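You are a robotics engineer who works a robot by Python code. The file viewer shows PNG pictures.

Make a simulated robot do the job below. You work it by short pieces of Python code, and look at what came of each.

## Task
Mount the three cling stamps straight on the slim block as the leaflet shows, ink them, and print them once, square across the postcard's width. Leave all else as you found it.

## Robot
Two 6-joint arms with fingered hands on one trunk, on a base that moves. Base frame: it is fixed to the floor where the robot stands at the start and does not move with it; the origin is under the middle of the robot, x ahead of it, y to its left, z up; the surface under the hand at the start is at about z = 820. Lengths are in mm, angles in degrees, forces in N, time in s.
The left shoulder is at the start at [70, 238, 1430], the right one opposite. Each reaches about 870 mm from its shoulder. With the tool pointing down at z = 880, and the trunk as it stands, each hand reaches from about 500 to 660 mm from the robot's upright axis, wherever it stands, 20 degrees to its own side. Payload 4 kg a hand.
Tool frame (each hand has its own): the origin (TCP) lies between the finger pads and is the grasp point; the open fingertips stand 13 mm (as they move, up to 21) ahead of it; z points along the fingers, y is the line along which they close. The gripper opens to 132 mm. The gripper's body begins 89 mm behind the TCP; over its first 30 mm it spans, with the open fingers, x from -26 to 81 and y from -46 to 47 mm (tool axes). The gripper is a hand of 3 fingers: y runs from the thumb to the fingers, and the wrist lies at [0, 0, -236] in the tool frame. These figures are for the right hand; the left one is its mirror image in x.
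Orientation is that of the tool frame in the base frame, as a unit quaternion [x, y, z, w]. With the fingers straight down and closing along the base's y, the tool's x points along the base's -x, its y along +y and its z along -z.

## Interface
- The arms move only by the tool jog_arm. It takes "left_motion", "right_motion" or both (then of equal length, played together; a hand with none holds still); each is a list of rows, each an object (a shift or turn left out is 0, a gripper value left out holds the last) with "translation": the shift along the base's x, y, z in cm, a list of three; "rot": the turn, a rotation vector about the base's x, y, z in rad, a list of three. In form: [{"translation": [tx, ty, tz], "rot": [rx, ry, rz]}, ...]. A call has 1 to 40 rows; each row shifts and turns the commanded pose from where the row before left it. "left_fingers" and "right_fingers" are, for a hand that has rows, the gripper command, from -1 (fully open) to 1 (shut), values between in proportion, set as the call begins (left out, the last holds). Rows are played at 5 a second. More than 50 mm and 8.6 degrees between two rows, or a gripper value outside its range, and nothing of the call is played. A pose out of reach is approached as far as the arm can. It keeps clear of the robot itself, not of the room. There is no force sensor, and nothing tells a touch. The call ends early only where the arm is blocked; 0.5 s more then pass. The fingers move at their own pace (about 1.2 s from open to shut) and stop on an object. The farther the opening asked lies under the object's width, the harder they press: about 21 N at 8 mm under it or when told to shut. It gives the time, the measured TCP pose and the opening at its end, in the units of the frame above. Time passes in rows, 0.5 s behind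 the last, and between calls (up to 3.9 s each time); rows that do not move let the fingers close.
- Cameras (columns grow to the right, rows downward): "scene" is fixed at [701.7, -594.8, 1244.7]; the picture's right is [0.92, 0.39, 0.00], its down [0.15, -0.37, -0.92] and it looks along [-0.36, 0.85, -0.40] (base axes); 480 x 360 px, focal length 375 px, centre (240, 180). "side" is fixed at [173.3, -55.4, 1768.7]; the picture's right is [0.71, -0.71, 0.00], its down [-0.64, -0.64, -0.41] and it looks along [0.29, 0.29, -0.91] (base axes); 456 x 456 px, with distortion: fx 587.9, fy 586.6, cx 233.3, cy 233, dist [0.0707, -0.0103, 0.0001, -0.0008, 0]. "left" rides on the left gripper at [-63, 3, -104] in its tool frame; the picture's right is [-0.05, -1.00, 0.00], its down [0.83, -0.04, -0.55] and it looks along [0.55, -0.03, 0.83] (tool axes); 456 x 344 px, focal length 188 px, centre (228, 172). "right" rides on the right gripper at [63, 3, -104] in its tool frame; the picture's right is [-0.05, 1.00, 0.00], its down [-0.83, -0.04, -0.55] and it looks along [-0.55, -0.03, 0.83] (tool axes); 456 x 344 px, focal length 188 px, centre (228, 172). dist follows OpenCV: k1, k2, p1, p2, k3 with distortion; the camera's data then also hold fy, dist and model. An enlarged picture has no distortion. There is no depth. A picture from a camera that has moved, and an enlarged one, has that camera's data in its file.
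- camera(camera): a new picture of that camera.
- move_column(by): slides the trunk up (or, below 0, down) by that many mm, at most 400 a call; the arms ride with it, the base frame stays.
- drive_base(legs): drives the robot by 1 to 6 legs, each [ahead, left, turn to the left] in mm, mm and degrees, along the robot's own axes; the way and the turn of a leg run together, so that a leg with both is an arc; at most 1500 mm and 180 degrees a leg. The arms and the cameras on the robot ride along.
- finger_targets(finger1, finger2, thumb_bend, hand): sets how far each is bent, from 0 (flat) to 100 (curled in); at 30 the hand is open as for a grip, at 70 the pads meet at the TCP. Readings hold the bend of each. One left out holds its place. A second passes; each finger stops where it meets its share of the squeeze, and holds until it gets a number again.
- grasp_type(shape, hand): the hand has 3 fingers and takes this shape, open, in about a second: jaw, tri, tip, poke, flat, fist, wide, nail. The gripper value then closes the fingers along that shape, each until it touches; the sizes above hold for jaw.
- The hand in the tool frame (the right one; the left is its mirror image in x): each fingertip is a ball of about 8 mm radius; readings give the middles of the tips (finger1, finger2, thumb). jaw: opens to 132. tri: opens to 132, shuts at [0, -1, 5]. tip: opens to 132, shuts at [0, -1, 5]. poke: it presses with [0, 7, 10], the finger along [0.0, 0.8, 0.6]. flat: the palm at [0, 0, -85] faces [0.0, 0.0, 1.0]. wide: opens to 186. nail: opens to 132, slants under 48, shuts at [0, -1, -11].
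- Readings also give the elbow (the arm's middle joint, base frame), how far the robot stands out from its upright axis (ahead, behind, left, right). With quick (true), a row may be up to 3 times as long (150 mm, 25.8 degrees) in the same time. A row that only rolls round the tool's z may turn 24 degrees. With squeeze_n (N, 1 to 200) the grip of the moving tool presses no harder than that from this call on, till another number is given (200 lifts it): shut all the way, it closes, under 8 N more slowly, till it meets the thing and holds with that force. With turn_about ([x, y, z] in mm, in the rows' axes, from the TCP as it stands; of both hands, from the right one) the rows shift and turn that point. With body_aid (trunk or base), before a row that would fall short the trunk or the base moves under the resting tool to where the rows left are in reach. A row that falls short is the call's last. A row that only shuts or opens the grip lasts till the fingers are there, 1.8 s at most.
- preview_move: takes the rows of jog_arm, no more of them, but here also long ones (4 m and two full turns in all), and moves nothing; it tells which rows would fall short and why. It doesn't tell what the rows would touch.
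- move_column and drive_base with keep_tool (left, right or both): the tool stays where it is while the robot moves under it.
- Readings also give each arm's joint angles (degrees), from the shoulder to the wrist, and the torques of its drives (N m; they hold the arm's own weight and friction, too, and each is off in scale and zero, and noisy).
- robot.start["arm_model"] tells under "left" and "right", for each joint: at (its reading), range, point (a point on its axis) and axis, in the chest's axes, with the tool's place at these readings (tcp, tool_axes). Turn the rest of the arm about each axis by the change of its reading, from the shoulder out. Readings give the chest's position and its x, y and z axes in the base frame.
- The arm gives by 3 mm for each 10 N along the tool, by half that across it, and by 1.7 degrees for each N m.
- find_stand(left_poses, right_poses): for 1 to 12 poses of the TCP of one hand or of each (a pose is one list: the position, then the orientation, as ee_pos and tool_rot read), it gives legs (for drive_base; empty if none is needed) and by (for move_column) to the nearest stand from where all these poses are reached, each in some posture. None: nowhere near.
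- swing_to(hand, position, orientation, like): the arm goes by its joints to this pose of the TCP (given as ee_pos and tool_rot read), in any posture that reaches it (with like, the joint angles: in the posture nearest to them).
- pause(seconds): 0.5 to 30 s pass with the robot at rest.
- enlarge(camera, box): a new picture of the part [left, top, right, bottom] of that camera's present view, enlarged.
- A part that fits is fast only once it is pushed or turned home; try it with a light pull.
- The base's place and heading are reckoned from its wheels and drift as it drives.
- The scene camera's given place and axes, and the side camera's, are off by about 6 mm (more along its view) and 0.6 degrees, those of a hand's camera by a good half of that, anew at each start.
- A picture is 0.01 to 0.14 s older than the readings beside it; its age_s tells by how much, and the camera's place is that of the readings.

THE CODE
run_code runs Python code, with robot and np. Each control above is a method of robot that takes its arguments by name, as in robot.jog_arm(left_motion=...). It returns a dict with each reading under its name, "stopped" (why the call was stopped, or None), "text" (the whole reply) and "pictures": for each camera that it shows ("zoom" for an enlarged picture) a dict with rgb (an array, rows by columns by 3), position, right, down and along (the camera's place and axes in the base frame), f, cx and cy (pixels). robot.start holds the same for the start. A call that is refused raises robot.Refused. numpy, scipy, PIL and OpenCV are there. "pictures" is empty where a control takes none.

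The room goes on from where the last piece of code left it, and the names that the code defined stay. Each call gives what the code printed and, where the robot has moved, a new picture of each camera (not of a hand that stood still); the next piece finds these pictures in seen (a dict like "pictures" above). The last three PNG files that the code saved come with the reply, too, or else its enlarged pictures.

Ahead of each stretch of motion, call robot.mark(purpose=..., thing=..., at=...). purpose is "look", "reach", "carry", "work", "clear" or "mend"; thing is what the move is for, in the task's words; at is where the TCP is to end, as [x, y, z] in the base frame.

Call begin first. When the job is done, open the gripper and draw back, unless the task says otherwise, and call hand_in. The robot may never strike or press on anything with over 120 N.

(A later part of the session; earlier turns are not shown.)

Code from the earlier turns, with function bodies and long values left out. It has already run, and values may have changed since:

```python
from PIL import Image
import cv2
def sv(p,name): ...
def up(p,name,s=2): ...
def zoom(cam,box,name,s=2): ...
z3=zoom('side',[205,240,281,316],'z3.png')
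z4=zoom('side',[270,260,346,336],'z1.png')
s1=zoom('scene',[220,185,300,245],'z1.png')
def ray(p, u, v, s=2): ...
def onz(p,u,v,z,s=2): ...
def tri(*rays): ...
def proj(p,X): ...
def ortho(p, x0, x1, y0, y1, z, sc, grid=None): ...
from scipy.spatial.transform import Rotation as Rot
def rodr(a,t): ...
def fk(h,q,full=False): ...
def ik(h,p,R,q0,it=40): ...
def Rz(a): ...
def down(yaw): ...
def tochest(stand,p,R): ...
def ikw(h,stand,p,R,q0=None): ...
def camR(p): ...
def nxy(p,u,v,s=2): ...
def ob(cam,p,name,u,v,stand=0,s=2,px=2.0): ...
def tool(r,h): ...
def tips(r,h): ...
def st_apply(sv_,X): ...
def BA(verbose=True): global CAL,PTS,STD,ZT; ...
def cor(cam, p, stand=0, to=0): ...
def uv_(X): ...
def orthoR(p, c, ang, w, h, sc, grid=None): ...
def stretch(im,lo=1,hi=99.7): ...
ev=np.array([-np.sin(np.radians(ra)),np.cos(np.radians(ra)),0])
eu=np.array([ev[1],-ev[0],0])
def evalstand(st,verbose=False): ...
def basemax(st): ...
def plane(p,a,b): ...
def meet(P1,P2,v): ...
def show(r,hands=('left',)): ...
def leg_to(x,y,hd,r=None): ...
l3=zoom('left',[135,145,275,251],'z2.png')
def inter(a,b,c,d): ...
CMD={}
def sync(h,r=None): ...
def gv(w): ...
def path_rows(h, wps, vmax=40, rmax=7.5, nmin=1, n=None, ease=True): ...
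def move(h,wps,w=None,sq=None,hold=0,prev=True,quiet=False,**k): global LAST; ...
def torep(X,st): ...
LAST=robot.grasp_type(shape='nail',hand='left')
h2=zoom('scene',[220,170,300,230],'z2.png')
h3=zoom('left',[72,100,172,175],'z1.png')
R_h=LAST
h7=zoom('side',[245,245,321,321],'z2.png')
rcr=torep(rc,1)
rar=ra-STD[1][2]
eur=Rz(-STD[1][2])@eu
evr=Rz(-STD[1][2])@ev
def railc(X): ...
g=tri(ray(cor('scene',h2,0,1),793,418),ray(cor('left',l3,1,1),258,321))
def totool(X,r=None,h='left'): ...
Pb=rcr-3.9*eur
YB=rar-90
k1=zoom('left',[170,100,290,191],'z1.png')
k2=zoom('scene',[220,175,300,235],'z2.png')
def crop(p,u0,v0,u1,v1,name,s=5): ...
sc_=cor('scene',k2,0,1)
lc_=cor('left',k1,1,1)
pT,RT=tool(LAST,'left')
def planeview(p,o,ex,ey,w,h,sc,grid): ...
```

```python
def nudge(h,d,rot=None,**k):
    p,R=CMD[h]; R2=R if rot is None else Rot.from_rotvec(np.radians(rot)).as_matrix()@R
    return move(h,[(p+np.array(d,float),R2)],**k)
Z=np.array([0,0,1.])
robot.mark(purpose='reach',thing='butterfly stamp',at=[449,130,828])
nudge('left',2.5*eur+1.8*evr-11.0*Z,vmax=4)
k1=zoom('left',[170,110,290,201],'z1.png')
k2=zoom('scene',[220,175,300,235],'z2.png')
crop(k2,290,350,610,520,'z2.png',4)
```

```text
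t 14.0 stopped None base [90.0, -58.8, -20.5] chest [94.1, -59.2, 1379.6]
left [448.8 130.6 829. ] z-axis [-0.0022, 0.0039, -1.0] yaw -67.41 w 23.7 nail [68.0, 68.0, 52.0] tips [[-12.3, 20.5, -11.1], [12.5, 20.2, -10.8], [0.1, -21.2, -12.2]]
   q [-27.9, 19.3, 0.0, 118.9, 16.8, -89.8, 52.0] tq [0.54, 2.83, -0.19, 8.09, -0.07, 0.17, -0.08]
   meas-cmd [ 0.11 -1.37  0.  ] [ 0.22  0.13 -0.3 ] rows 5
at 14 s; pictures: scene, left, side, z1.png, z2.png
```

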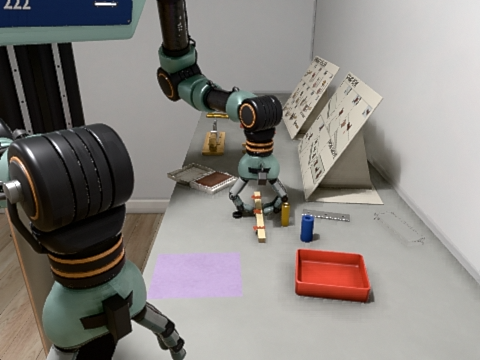

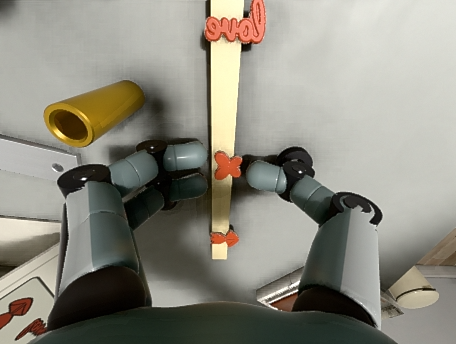

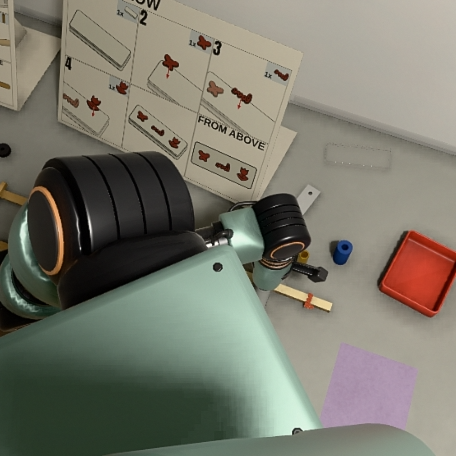

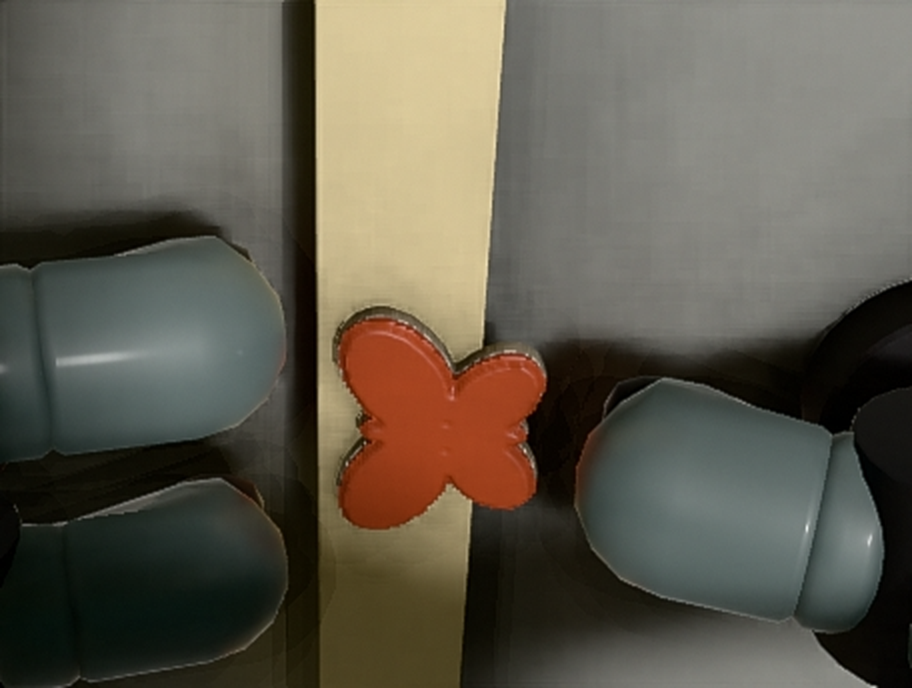

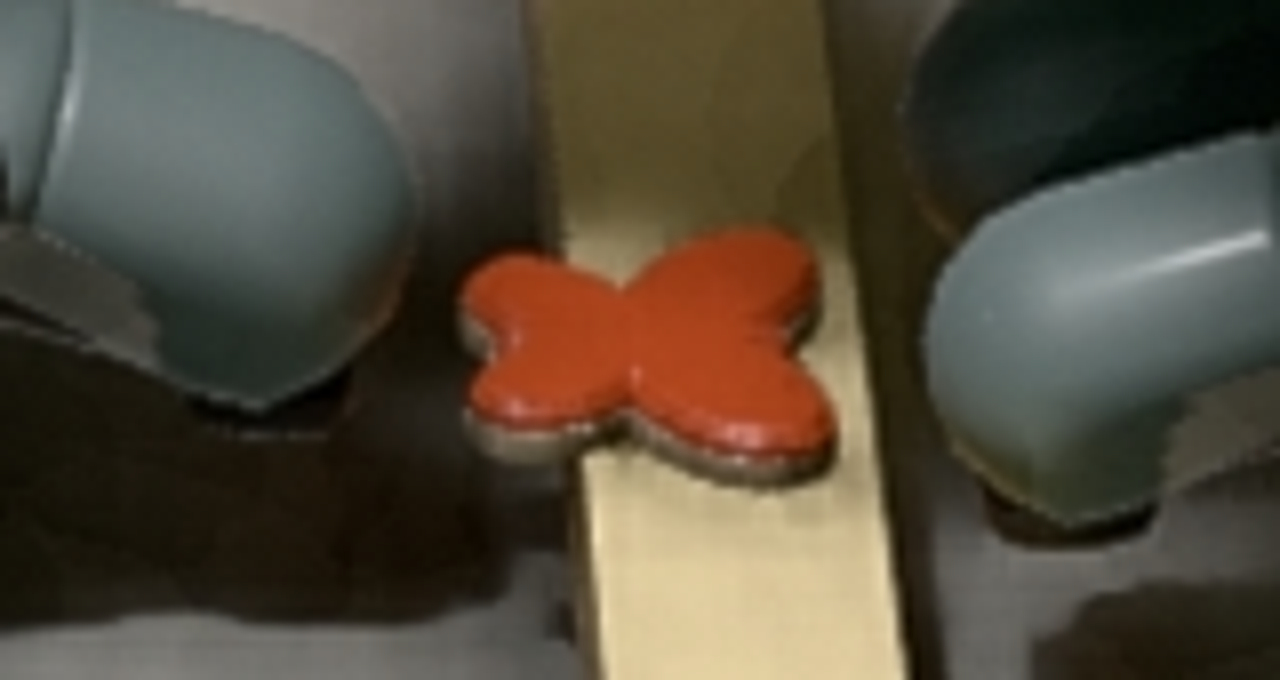

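```python
sc_=cor('scene',k2,0,1); lc_=cor('left',k1,1,1)
for n,a,b in [('thumb nail',(364,459.2),(640,380)),('f1 nail',(546,486),(238,243)),('low wing',(420,465.7),(508,343)),('up wing',(482.5,471.7),(378,307)),('up wing top',(478,464),(386,322))]:
    X,e=tri(ray(sc_,*a),ray(lc_,*b)); print(n,railc(X),totool(X),e[0])
crop(k1,200,200,700,440,'z1.png',3)
```

```text
thumb nail [-20.38  -4.08 832.93] [ -4.65 -18.52  -3.94] 0.2606185784190469
f1 nail [ 13.7  -15.9  833.74] [-16.29  15.62  -4.82] 0.2237192547600781
low wing [ -9.25  -7.25 833.17] [-7.76 -7.38 -4.2 ] 0.7806814663069737
up wing [  2.14 -10.68 833.9 ] [-11.13   4.03  -4.95] 0.4126421316382016
up wing top [  1.36  -9.99 835.18] [-10.44   3.25  -6.23] 0.47837224658025745
at 14 s; pictures: z1.png
```

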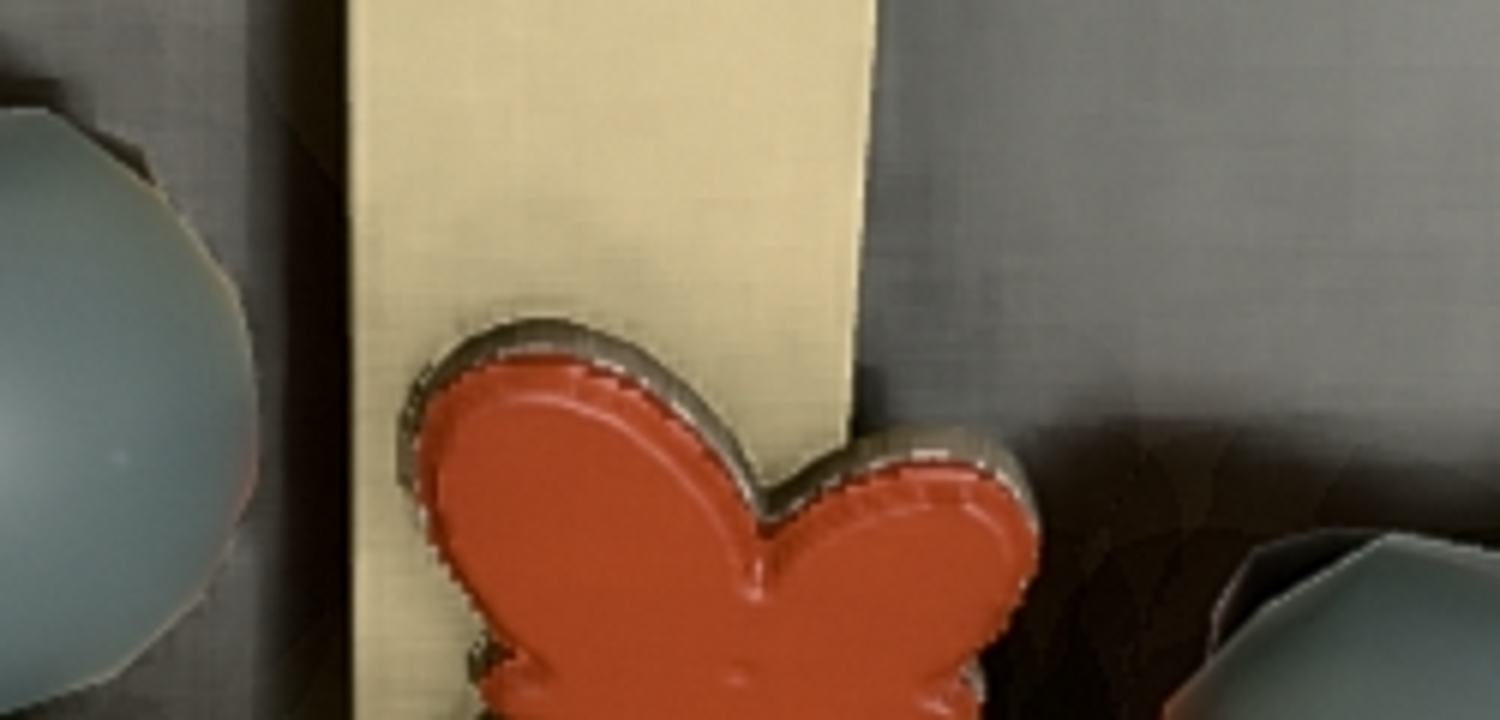

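```python
def redness(im):
    im=im.astype(float); return (im[...,0]-im[...,1]*1.0-0.25*im[...,0])/(im[...,0]+10)
def redmask(im):
    im=im.astype(float); return ((im[...,0]>1.45*im[...,1])&(im[...,0]>60)&(im[...,1]>0.8*im[...,2])).astype(np.float32)
k3=zoom('left',[190,0,280,68],'z1.png'); k4=zoom('left',[185,215,261,272],'z2.png')
ZS=836.0
STC={'but':rcr-3.9*eur,'tul':rcr+75*evr-4*eur,'lov':rcr-75*evr-4*eur}
REF={'but':z3,'tul':z3,'lov':z4}
ims=[]
for n,p in (('lov',k3),('but',k1),('tul',k4)):
    c=STC[n].copy(); c[2]=ZS
    A=orthoR(cor('side',REF[n],0,1),c,rar,36,36,10); B=orthoR(cor('left',p,1,1),c,rar,36,36,10)
    a,b=redmask(A),redmask(B)
    ca=np.array(np.nonzero(a)).mean(1); cb=np.array(np.nonzero(b)).mean(1)
    print(n,'shift (down,right) mm',(cb-ca)/10,'area',a.sum()/100,b.sum()/100)
    ims.append(np.vstack([A,B,np.dstack([a,b,a*0]).astype(np.uint8)*255]))
Image.fromarray(np.hstack(ims)).save('z3.png')
print(railc(cor('left',k1,1,1)['position']))
```

```text
lov shift (down,right) mm [-1.07 -0.42] area 256.85 234.7
but shift (down,right) mm [-0.66  0.3 ] area 274.02 276.54
tul shift (down,right) mm [-1.11  0.29] area 327.0 351.54
[ -0.16 -65.79 938.29]
at 14 s; pictures: z1.png, z2.png, z3.png
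```

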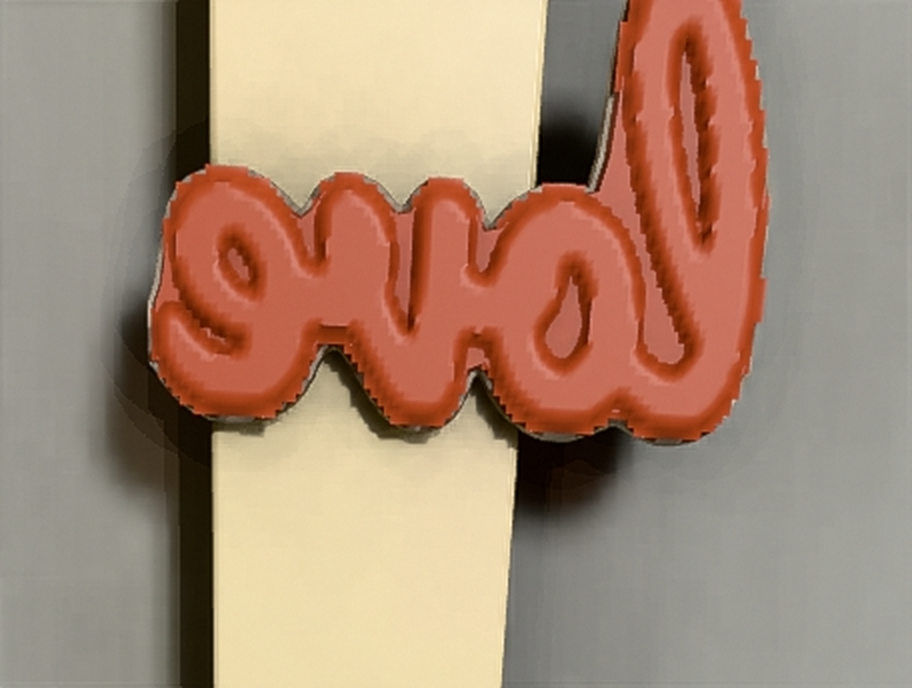

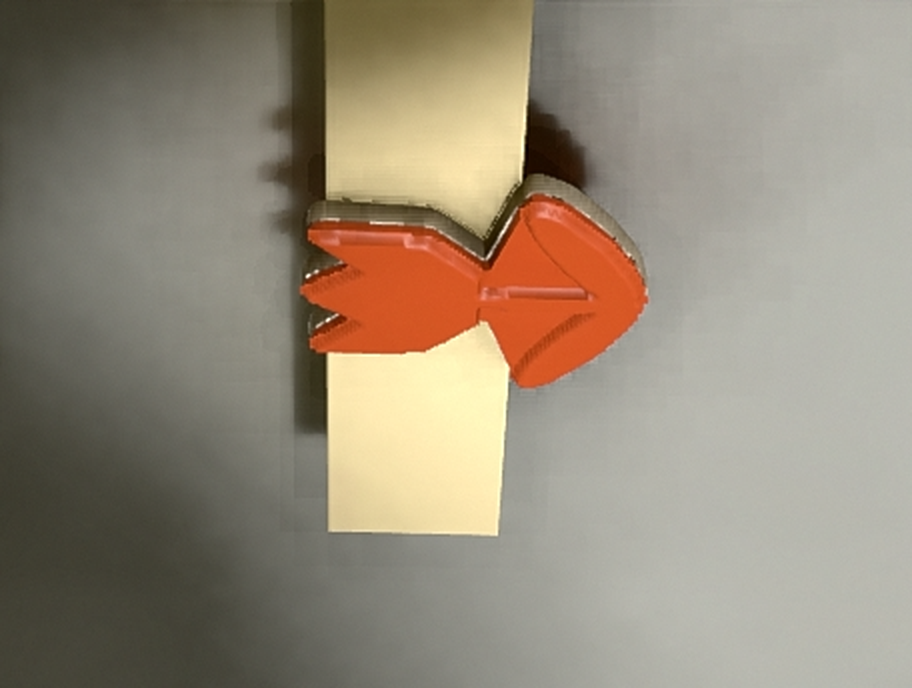

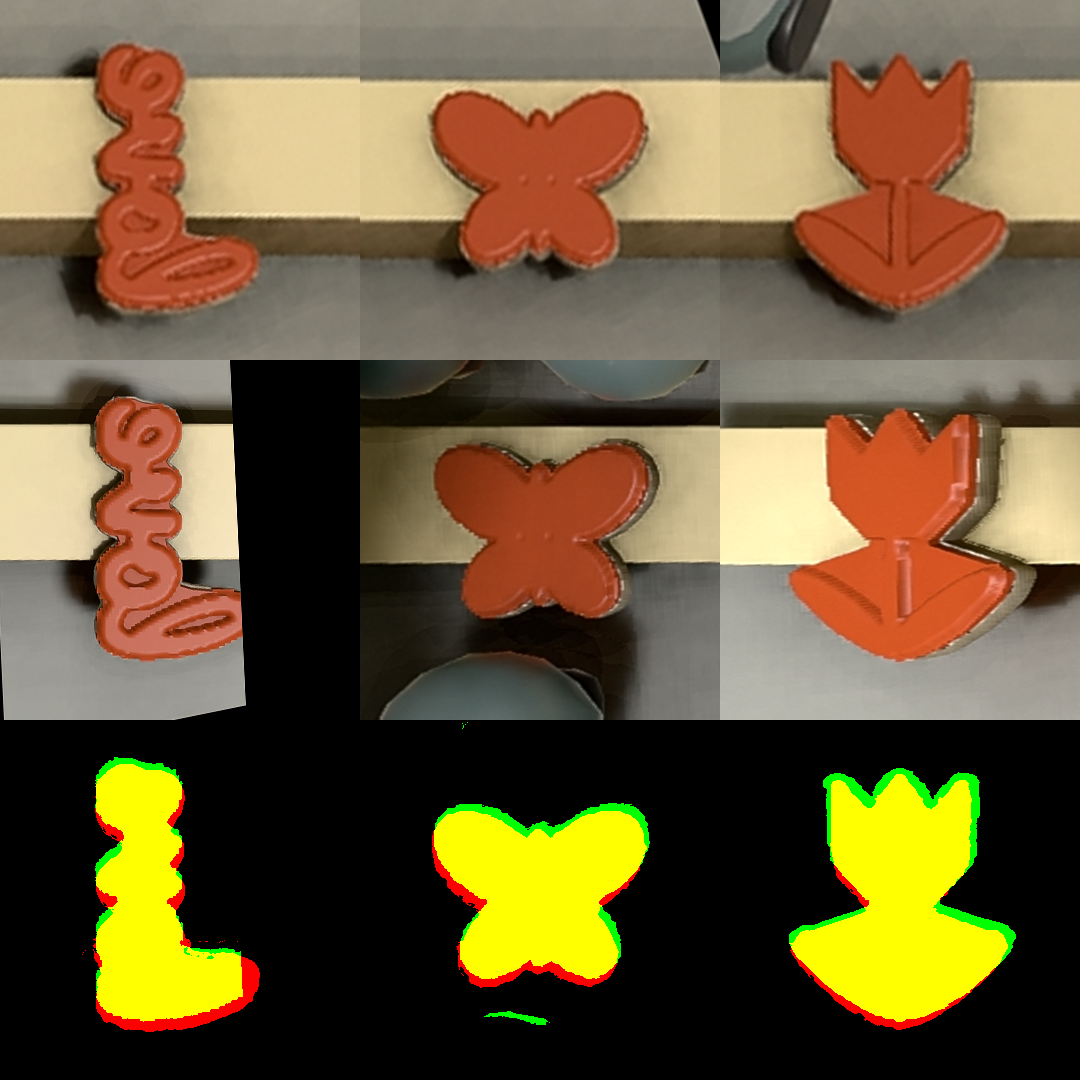

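```python
nudge('left',0.7*Z)
def grip(h,w,sq=None,n=1):
    global LAST
    a={h+'_motion':[{'translation':[0,0,0]}]*n,h+'_fingers':gv(w)}
    if sq is not None: a['squeeze_n']=sq
    LAST=robot.jog_arm(**a); show(LAST,(h,)); print('   meas-cmd',tool(LAST,h)[0]-CMD[h][0])
robot.mark(purpose='reach',thing='butterfly stamp',at=[449,131,829.5])
grip('left',0,sq=4)
k1=zoom('left',[170,110,290,201],'z1.png')
k2=zoom('scene',[220,175,300,235],'z2.png')
crop(k2,290,350,610,520,'z2.png',4)
```

```text
t 14.5 stopped None base [90.0, -58.8, -20.5] chest [94.1, -59.2, 1379.6]
left [448.1 129.6 829.6] z-axis [-0.0022, 0.0039, -1.0] yaw -67.41 w 23.7 nail [68.0, 68.0, 52.0] tips [[-12.3, 20.5, -11.1], [12.5, 20.2, -10.8], [0.1, -21.2, -12.2]]
   q [-27.9, 19.3, 0.0, 119.1, 16.8, -90.0, 52.1] tq [1.4, 3.41, -0.28, 8.28, 0.03, -0.07, -0.03]
   meas-cmd [-0.59 -2.37 -0.1 ] [ 0.22  0.13 -0.3 ] rows 1
t 15.7 stopped None base [90.1, -58.8, -20.5] chest [94.5, -59.0, 1379.6]
left [449.1 129.7 830.1] z-axis [-0.0022, 0.0039, -1.0] yaw -67.41 w 11.6 nail [72.0, 72.0, 56.0] tips [[-12.3, 13.3, -10.8], [11.1, 12.9, -11.1], [-0.6, -16.4, -12.4]]
   q [-27.9, 19.3, 0.0, 119.0, 16.9, -89.9, 52.1] tq [-0.21, 2.57, -0.47, 8.35, 0.27, -0.14, -0.01]
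   meas-cmd [ 0.41 -2.27  0.4 ]
at 16 s; pictures: scene, left, side, z1.png, z2.png
```

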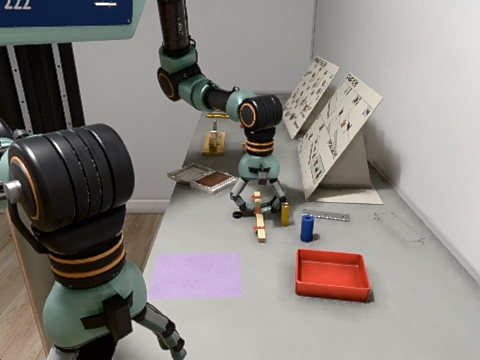

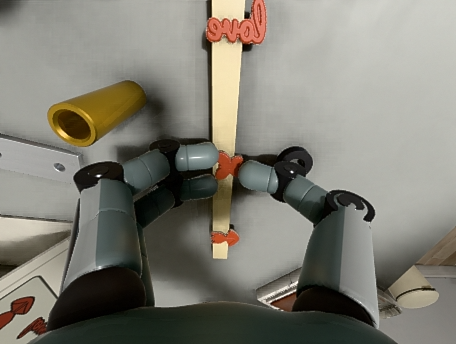

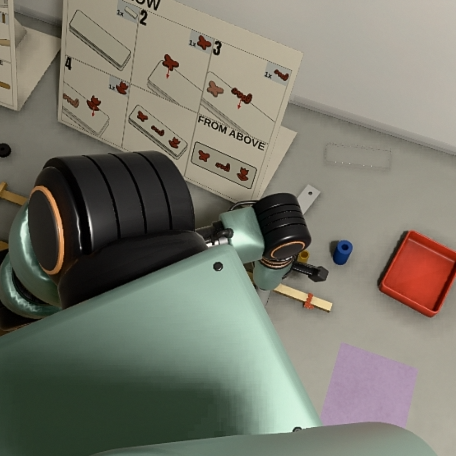

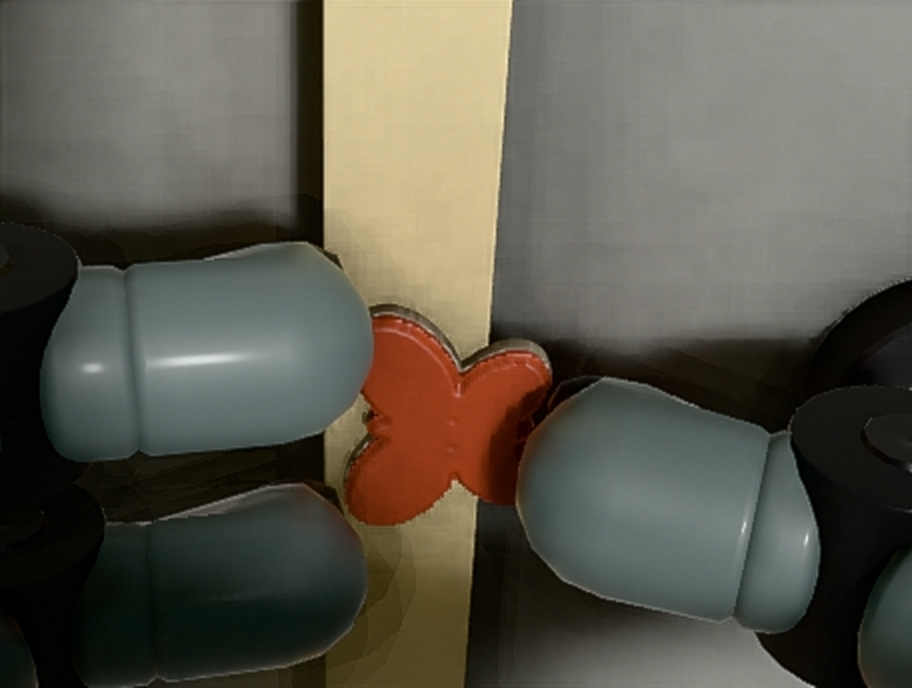

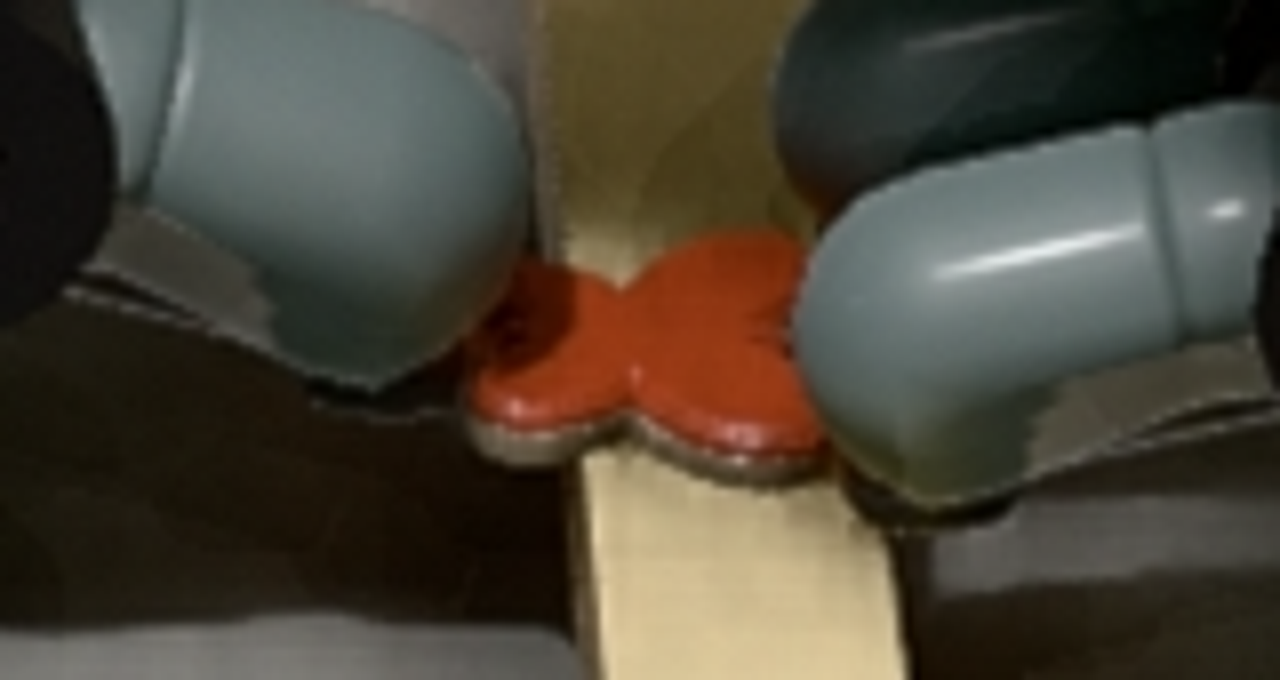

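```python
G_but=k1
robot.mark(purpose='carry',thing='butterfly stamp',at=[449,130,848])
nudge('left',18*Z,vmax=6)
k1=zoom('left',[170,110,290,201],'z1.png')
k2=zoom('scene',[220,175,300,235],'z2.png')
```

```text
t 17.2 stopped None base [90.0, -58.8, -20.5] chest [94.0, -59.2, 1379.6]
left [447.7 129.9 848.7] z-axis [-0.0022, 0.0039, -1.0] yaw -67.41 w 1.2 nail [74.0, 74.0, 87.0] tips [[-12.1, 8.0, -10.0], [11.8, 8.5, -9.8], [0.2, -11.3, -11.9]]
   q [-28.2, 21.2, 0.0, 122.3, 18.5, -92.4, 53.9] tq [1.79, 3.0, -0.23, 7.67, 0.02, -0.01, -0.08]
   meas-cmd [-0.99 -2.07  1.  ] [ 0.22  0.13 -0.3 ] rows 5
at 17 s; pictures: scene, left, side, z1.png, z2.png
```

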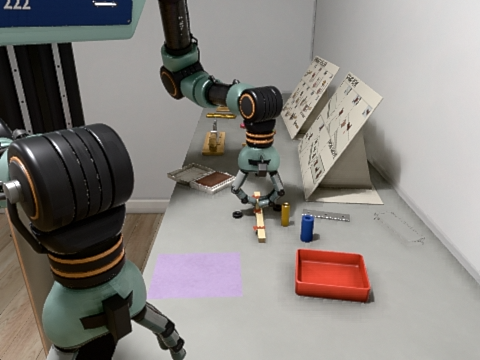

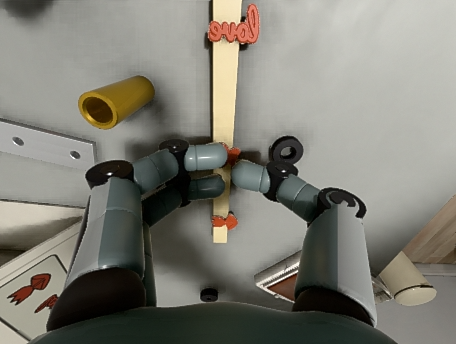

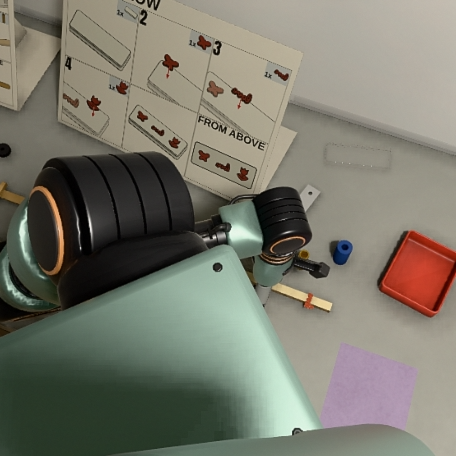

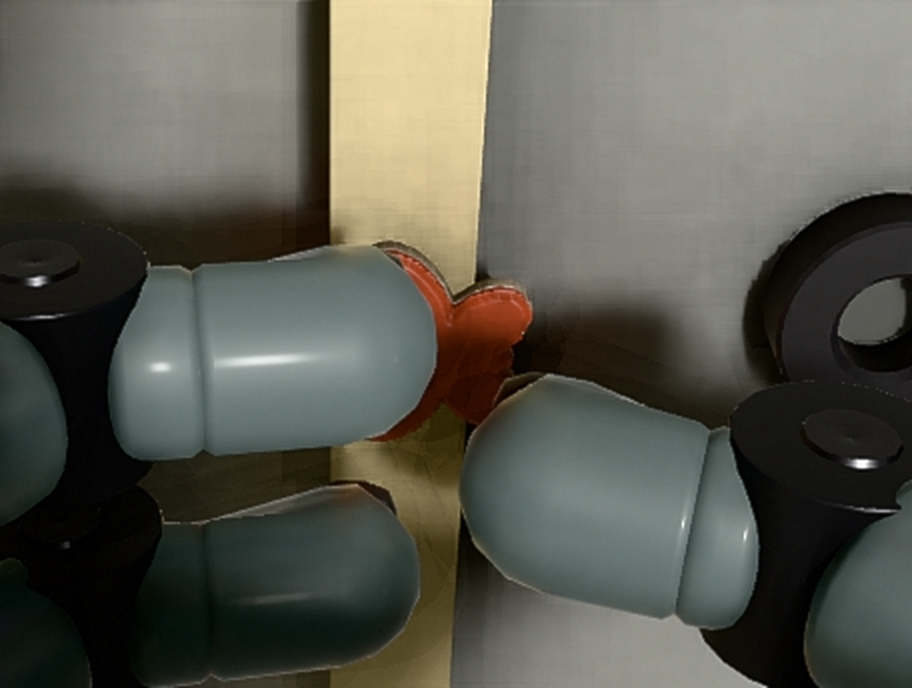

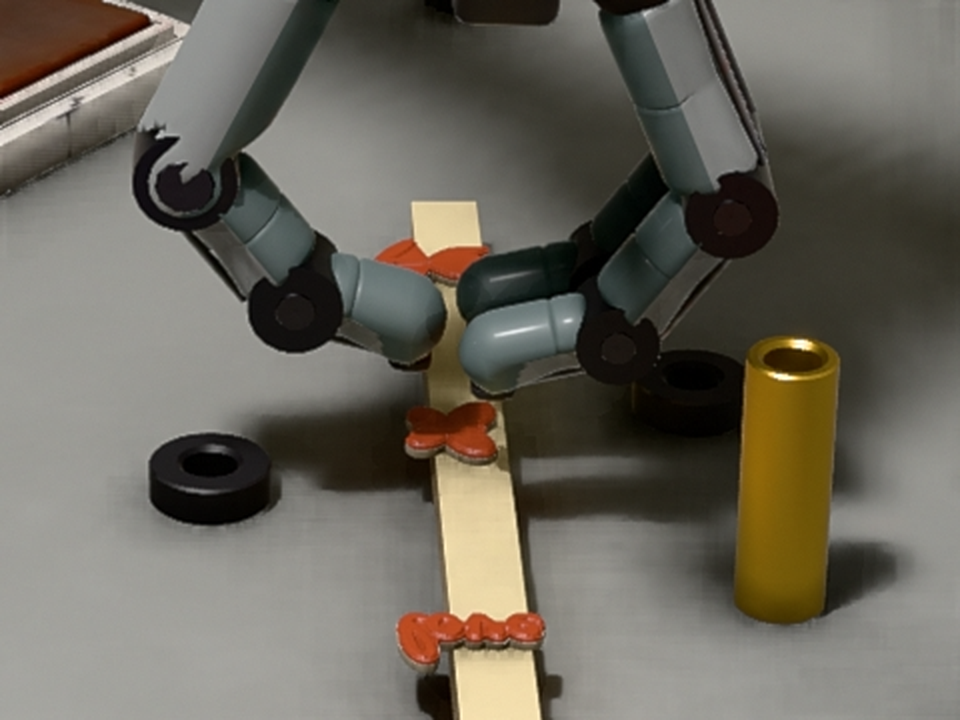

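```python
c=STC['but'].copy(); c[2]=ZS
ims=[orthoR(cor('scene',s1,0,1),c,rar,44,36,10,5),orthoR(cor('scene',k2,0,1),c,rar,44,36,10,5),orthoR(cor('left',k1,1,1),c,rar,44,36,10,5)]
Image.fromarray(np.hstack(ims)).save('z1.png')
crop(k2,330,270,590,480,'z2.png',4)
k5=zoom('left',[195,140,271,197],'z3.png')
```

```text
at 17 s; pictures: z1.png, z2.png, z3.png
```

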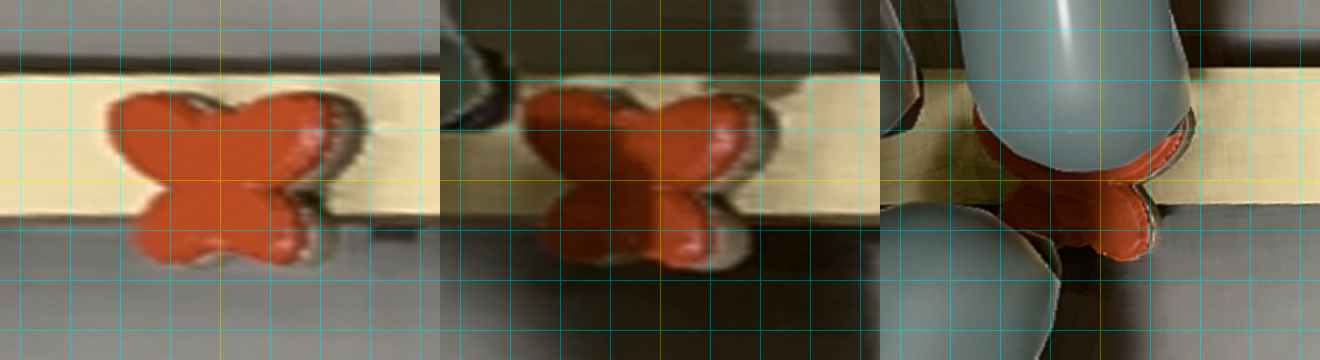

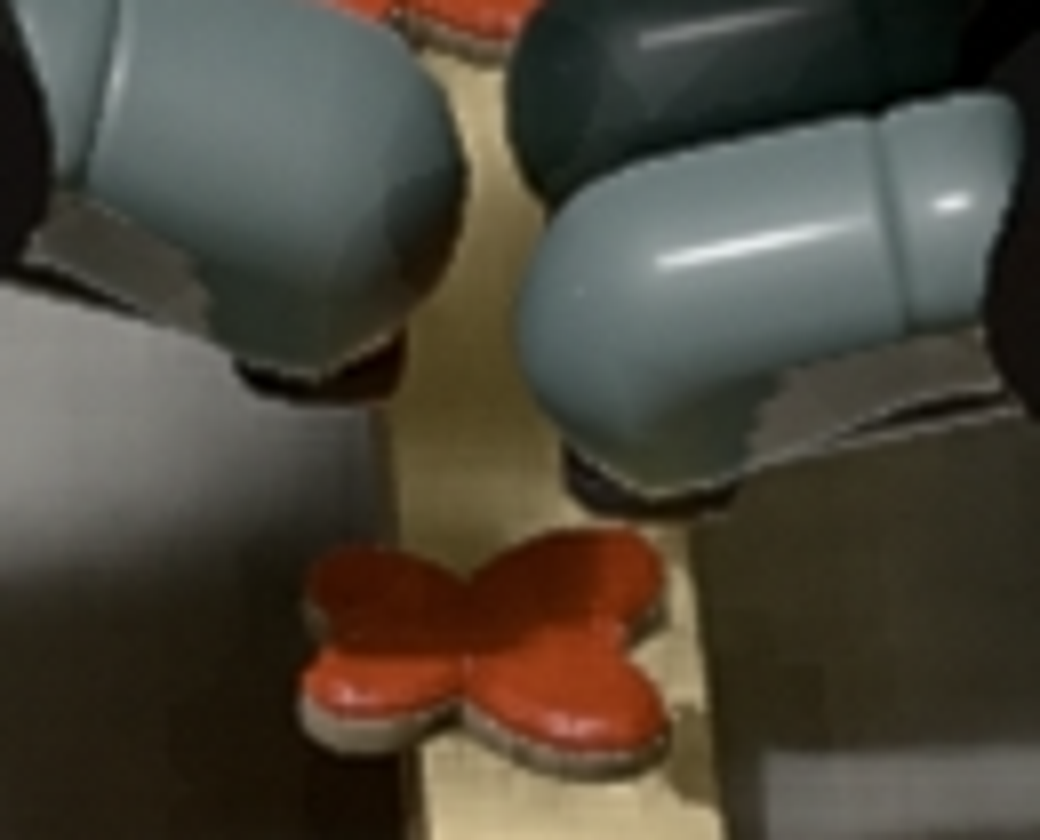

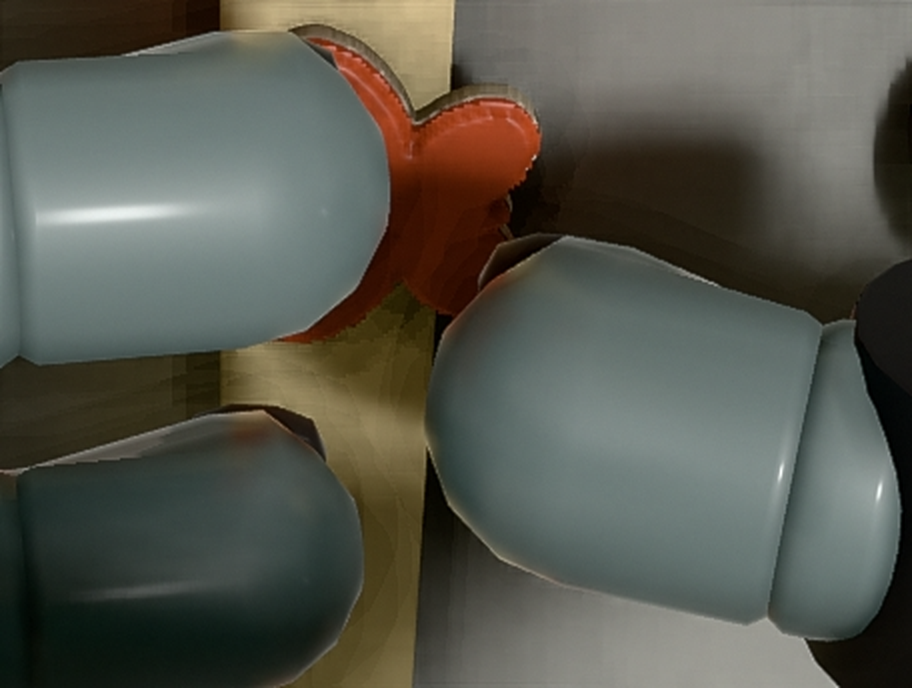

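```python
robot.mark(purpose='mend',thing='butterfly stamp',at=[447,132,832])
p,R=CMD['left']
nudge('left',2.7*evr-1.0*eur+(832.3-p[2])*Z,rot=[0,0,-1.3],vmax=6,w=15,sq=5)
k1=zoom('left',[190,130,266,187],'z1.png')
k2=zoom('scene',[220,175,300,235],'z2.png')
crop(k2,290,350,610,520,'z2.png',4)
```

```text
t 18.6 stopped None base [90.0, -58.8, -20.5] chest [94.2, -59.3, 1379.6]
left [446.8 132.  831.7] z-axis [0.0, 0.0, -1.0] yaw -68.65 w 13.7 nail [71.0, 71.0, 55.0] tips [[-11.9, 15.9, -9.9], [11.3, 16.1, -10.1], [0.0, -17.4, -12.0]]
   q [-28.6, 20.3, 0.0, 119.6, 17.7, -89.4, 51.5] tq [0.37, 2.76, -0.39, 8.15, -0.02, 0.14, -0.04]
   meas-cmd [ 0.08 -2.07 -0.6 ] [ 0.    0.   -0.24] rows 5
at 19 s; pictures: scene, left, side, z1.png, z2.png
```

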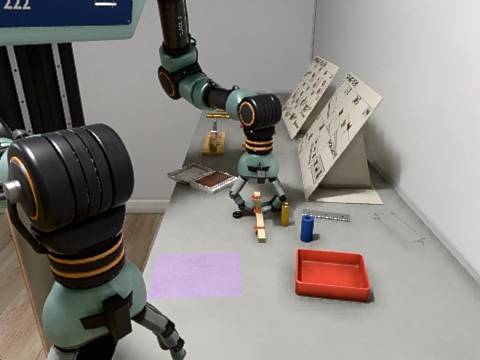

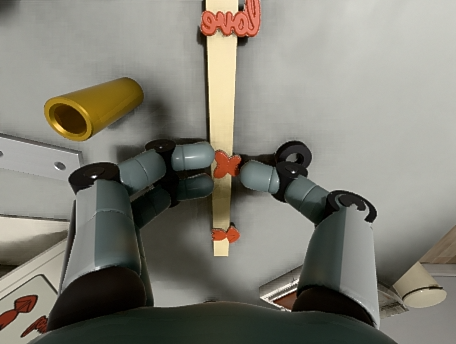

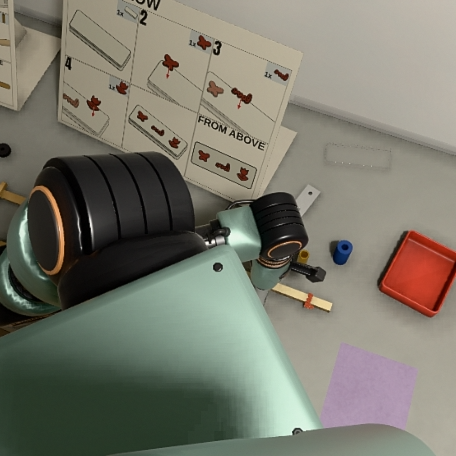

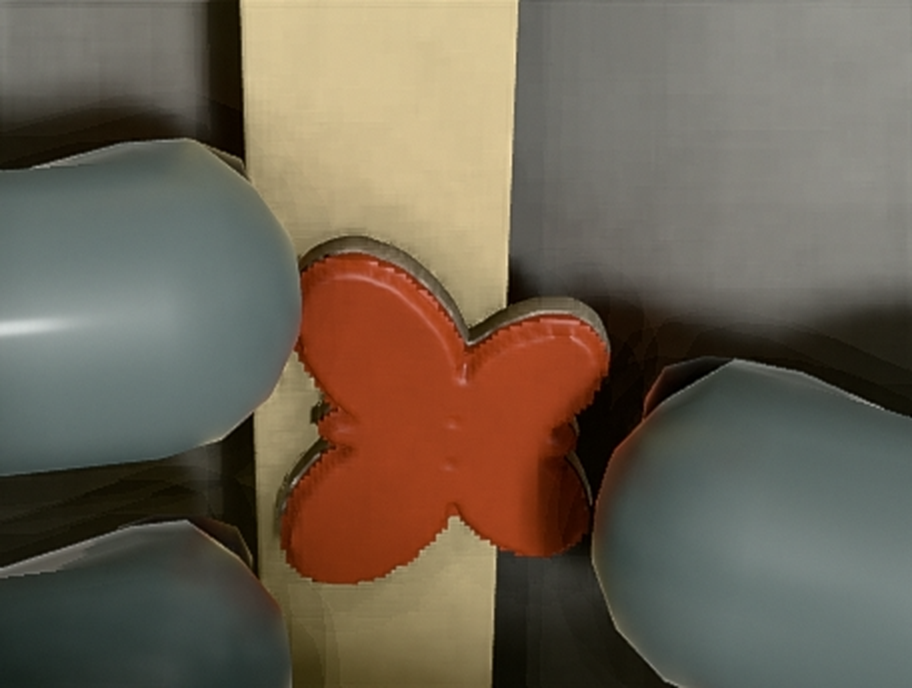

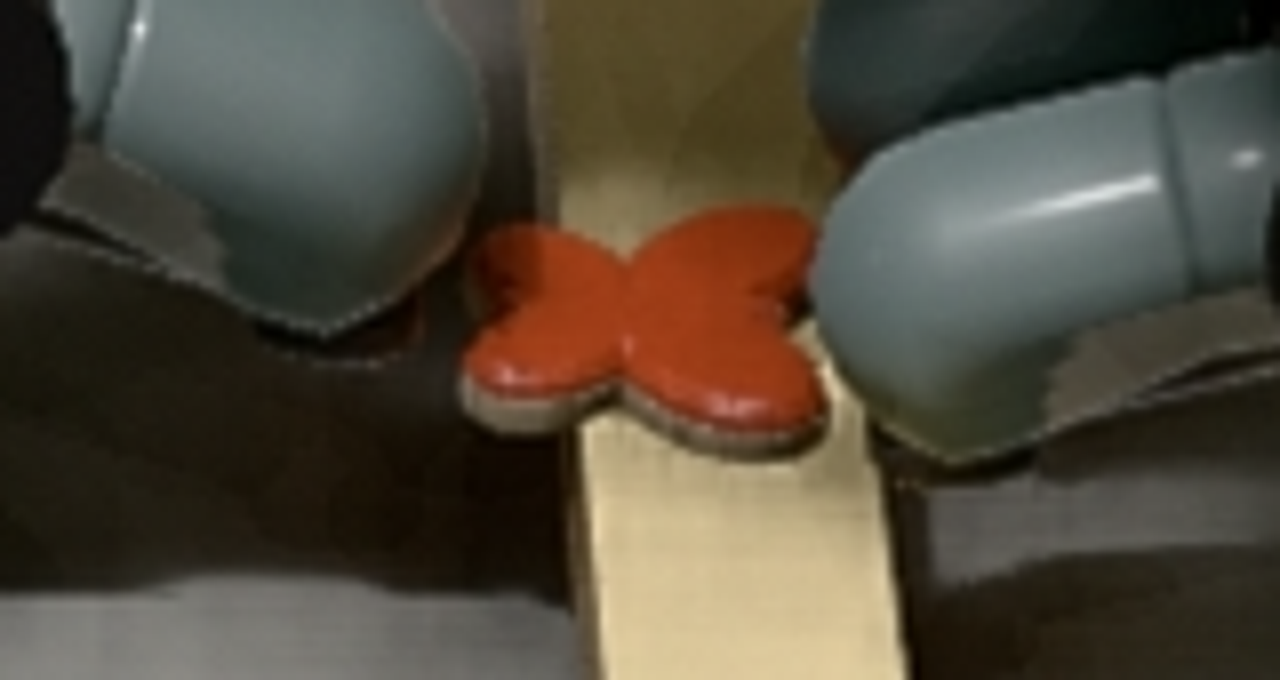

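```python
nudge('left',-1.5*eur-3.0*Z,vmax=1.6)
k1=zoom('left',[190,130,266,187],'z1.png')
k2=zoom('scene',[220,175,300,235],'z2.png')
crop(k2,290,350,610,520,'z2.png',4)
```

```text
t 19.7 stopped None base [90.0, -58.8, -20.5] chest [94.0, -59.2, 1379.6]
left [446.1 131.7 829.8] z-axis [-0.0011, -0.0017, -1.0] yaw -68.65 w 13.7 nail [71.0, 71.0, 55.0] tips [[-11.9, 15.9, -9.9], [11.3, 16.1, -10.1], [0.0, -17.4, -12.0]]
   q [-28.7, 19.8, 0.0, 119.4, 17.2, -89.2, 51.2] tq [0.36, 2.84, -0.3, 8.47, -0.06, 0.15, -0.1]
   meas-cmd [ 0.76 -1.79  0.5 ] [-0.09  0.06 -0.24] rows 5
at 20 s; pictures: scene, side, z1.png, z2.png
```

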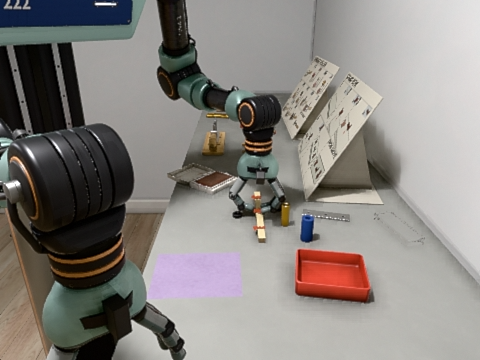

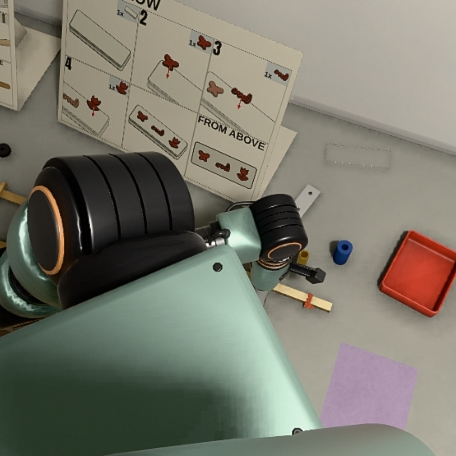

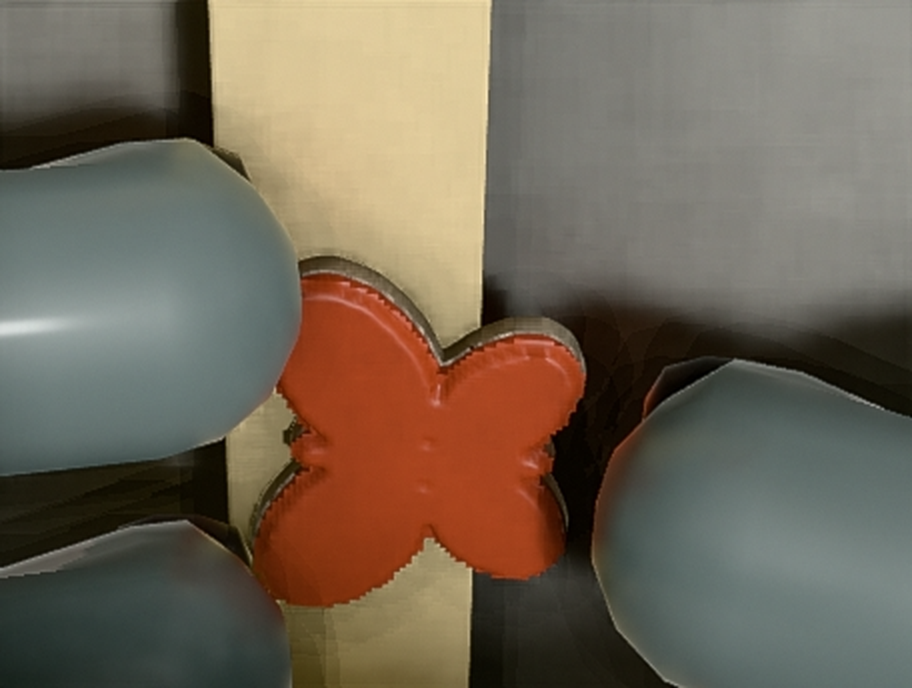

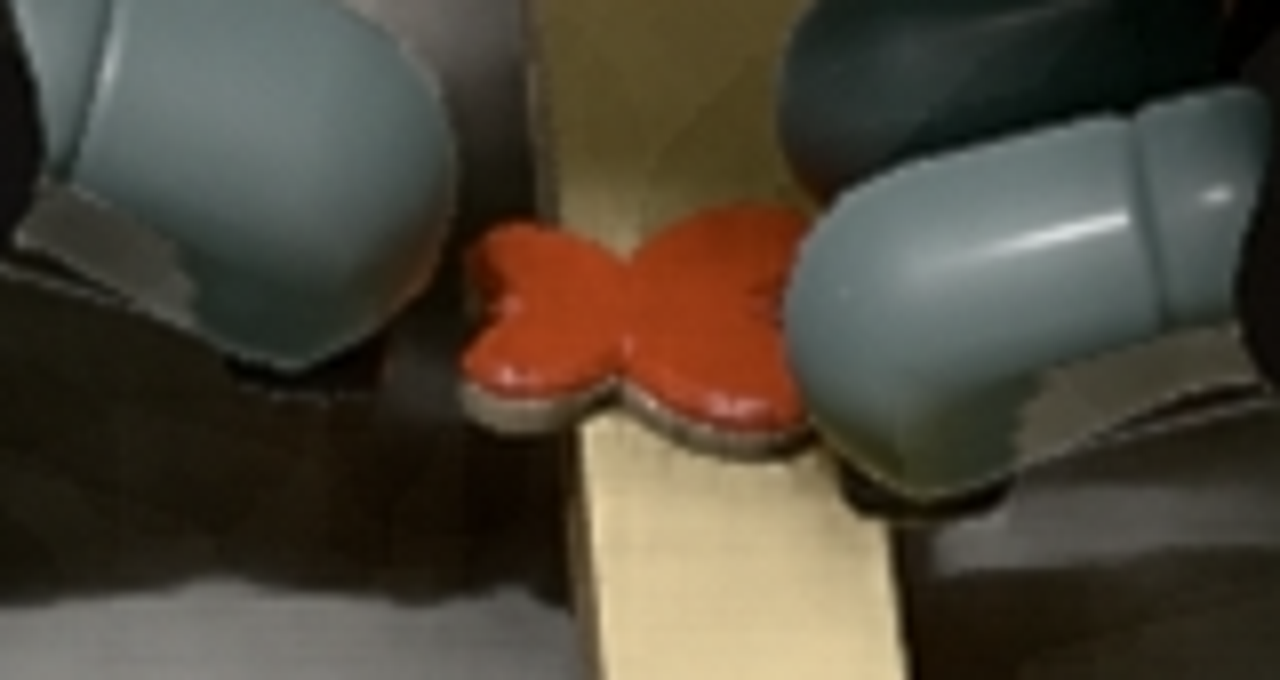

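```python
grip('left',0,sq=5,n=3)
k1=zoom('left',[190,130,266,187],'z1.png')
k2=zoom('scene',[220,175,300,235],'z2.png')
crop(k2,290,350,610,520,'z2.png',4)
```

```text
t 20.9 stopped None base [90.0, -58.8, -20.5] chest [93.9, -59.2, 1379.6]
left [446.  131.7 829.9] z-axis [0.0, 0.0, -1.0] yaw -68.65 w 10.8 nail [72.0, 72.0, 57.0] tips [[-11.8, 13.7, -10.7], [12.8, 14.5, -11.6], [-0.2, -15.2, -12.2]]
   q [-28.7, 19.8, 0.0, 119.4, 17.2, -89.2, 51.2] tq [0.57, 2.69, -0.28, 7.92, 0.02, 0.03, -0.06]
   meas-cmd [ 0.66 -1.79  0.6 ]
at 21 s; pictures: scene, left, side, z1.png, z2.png
```

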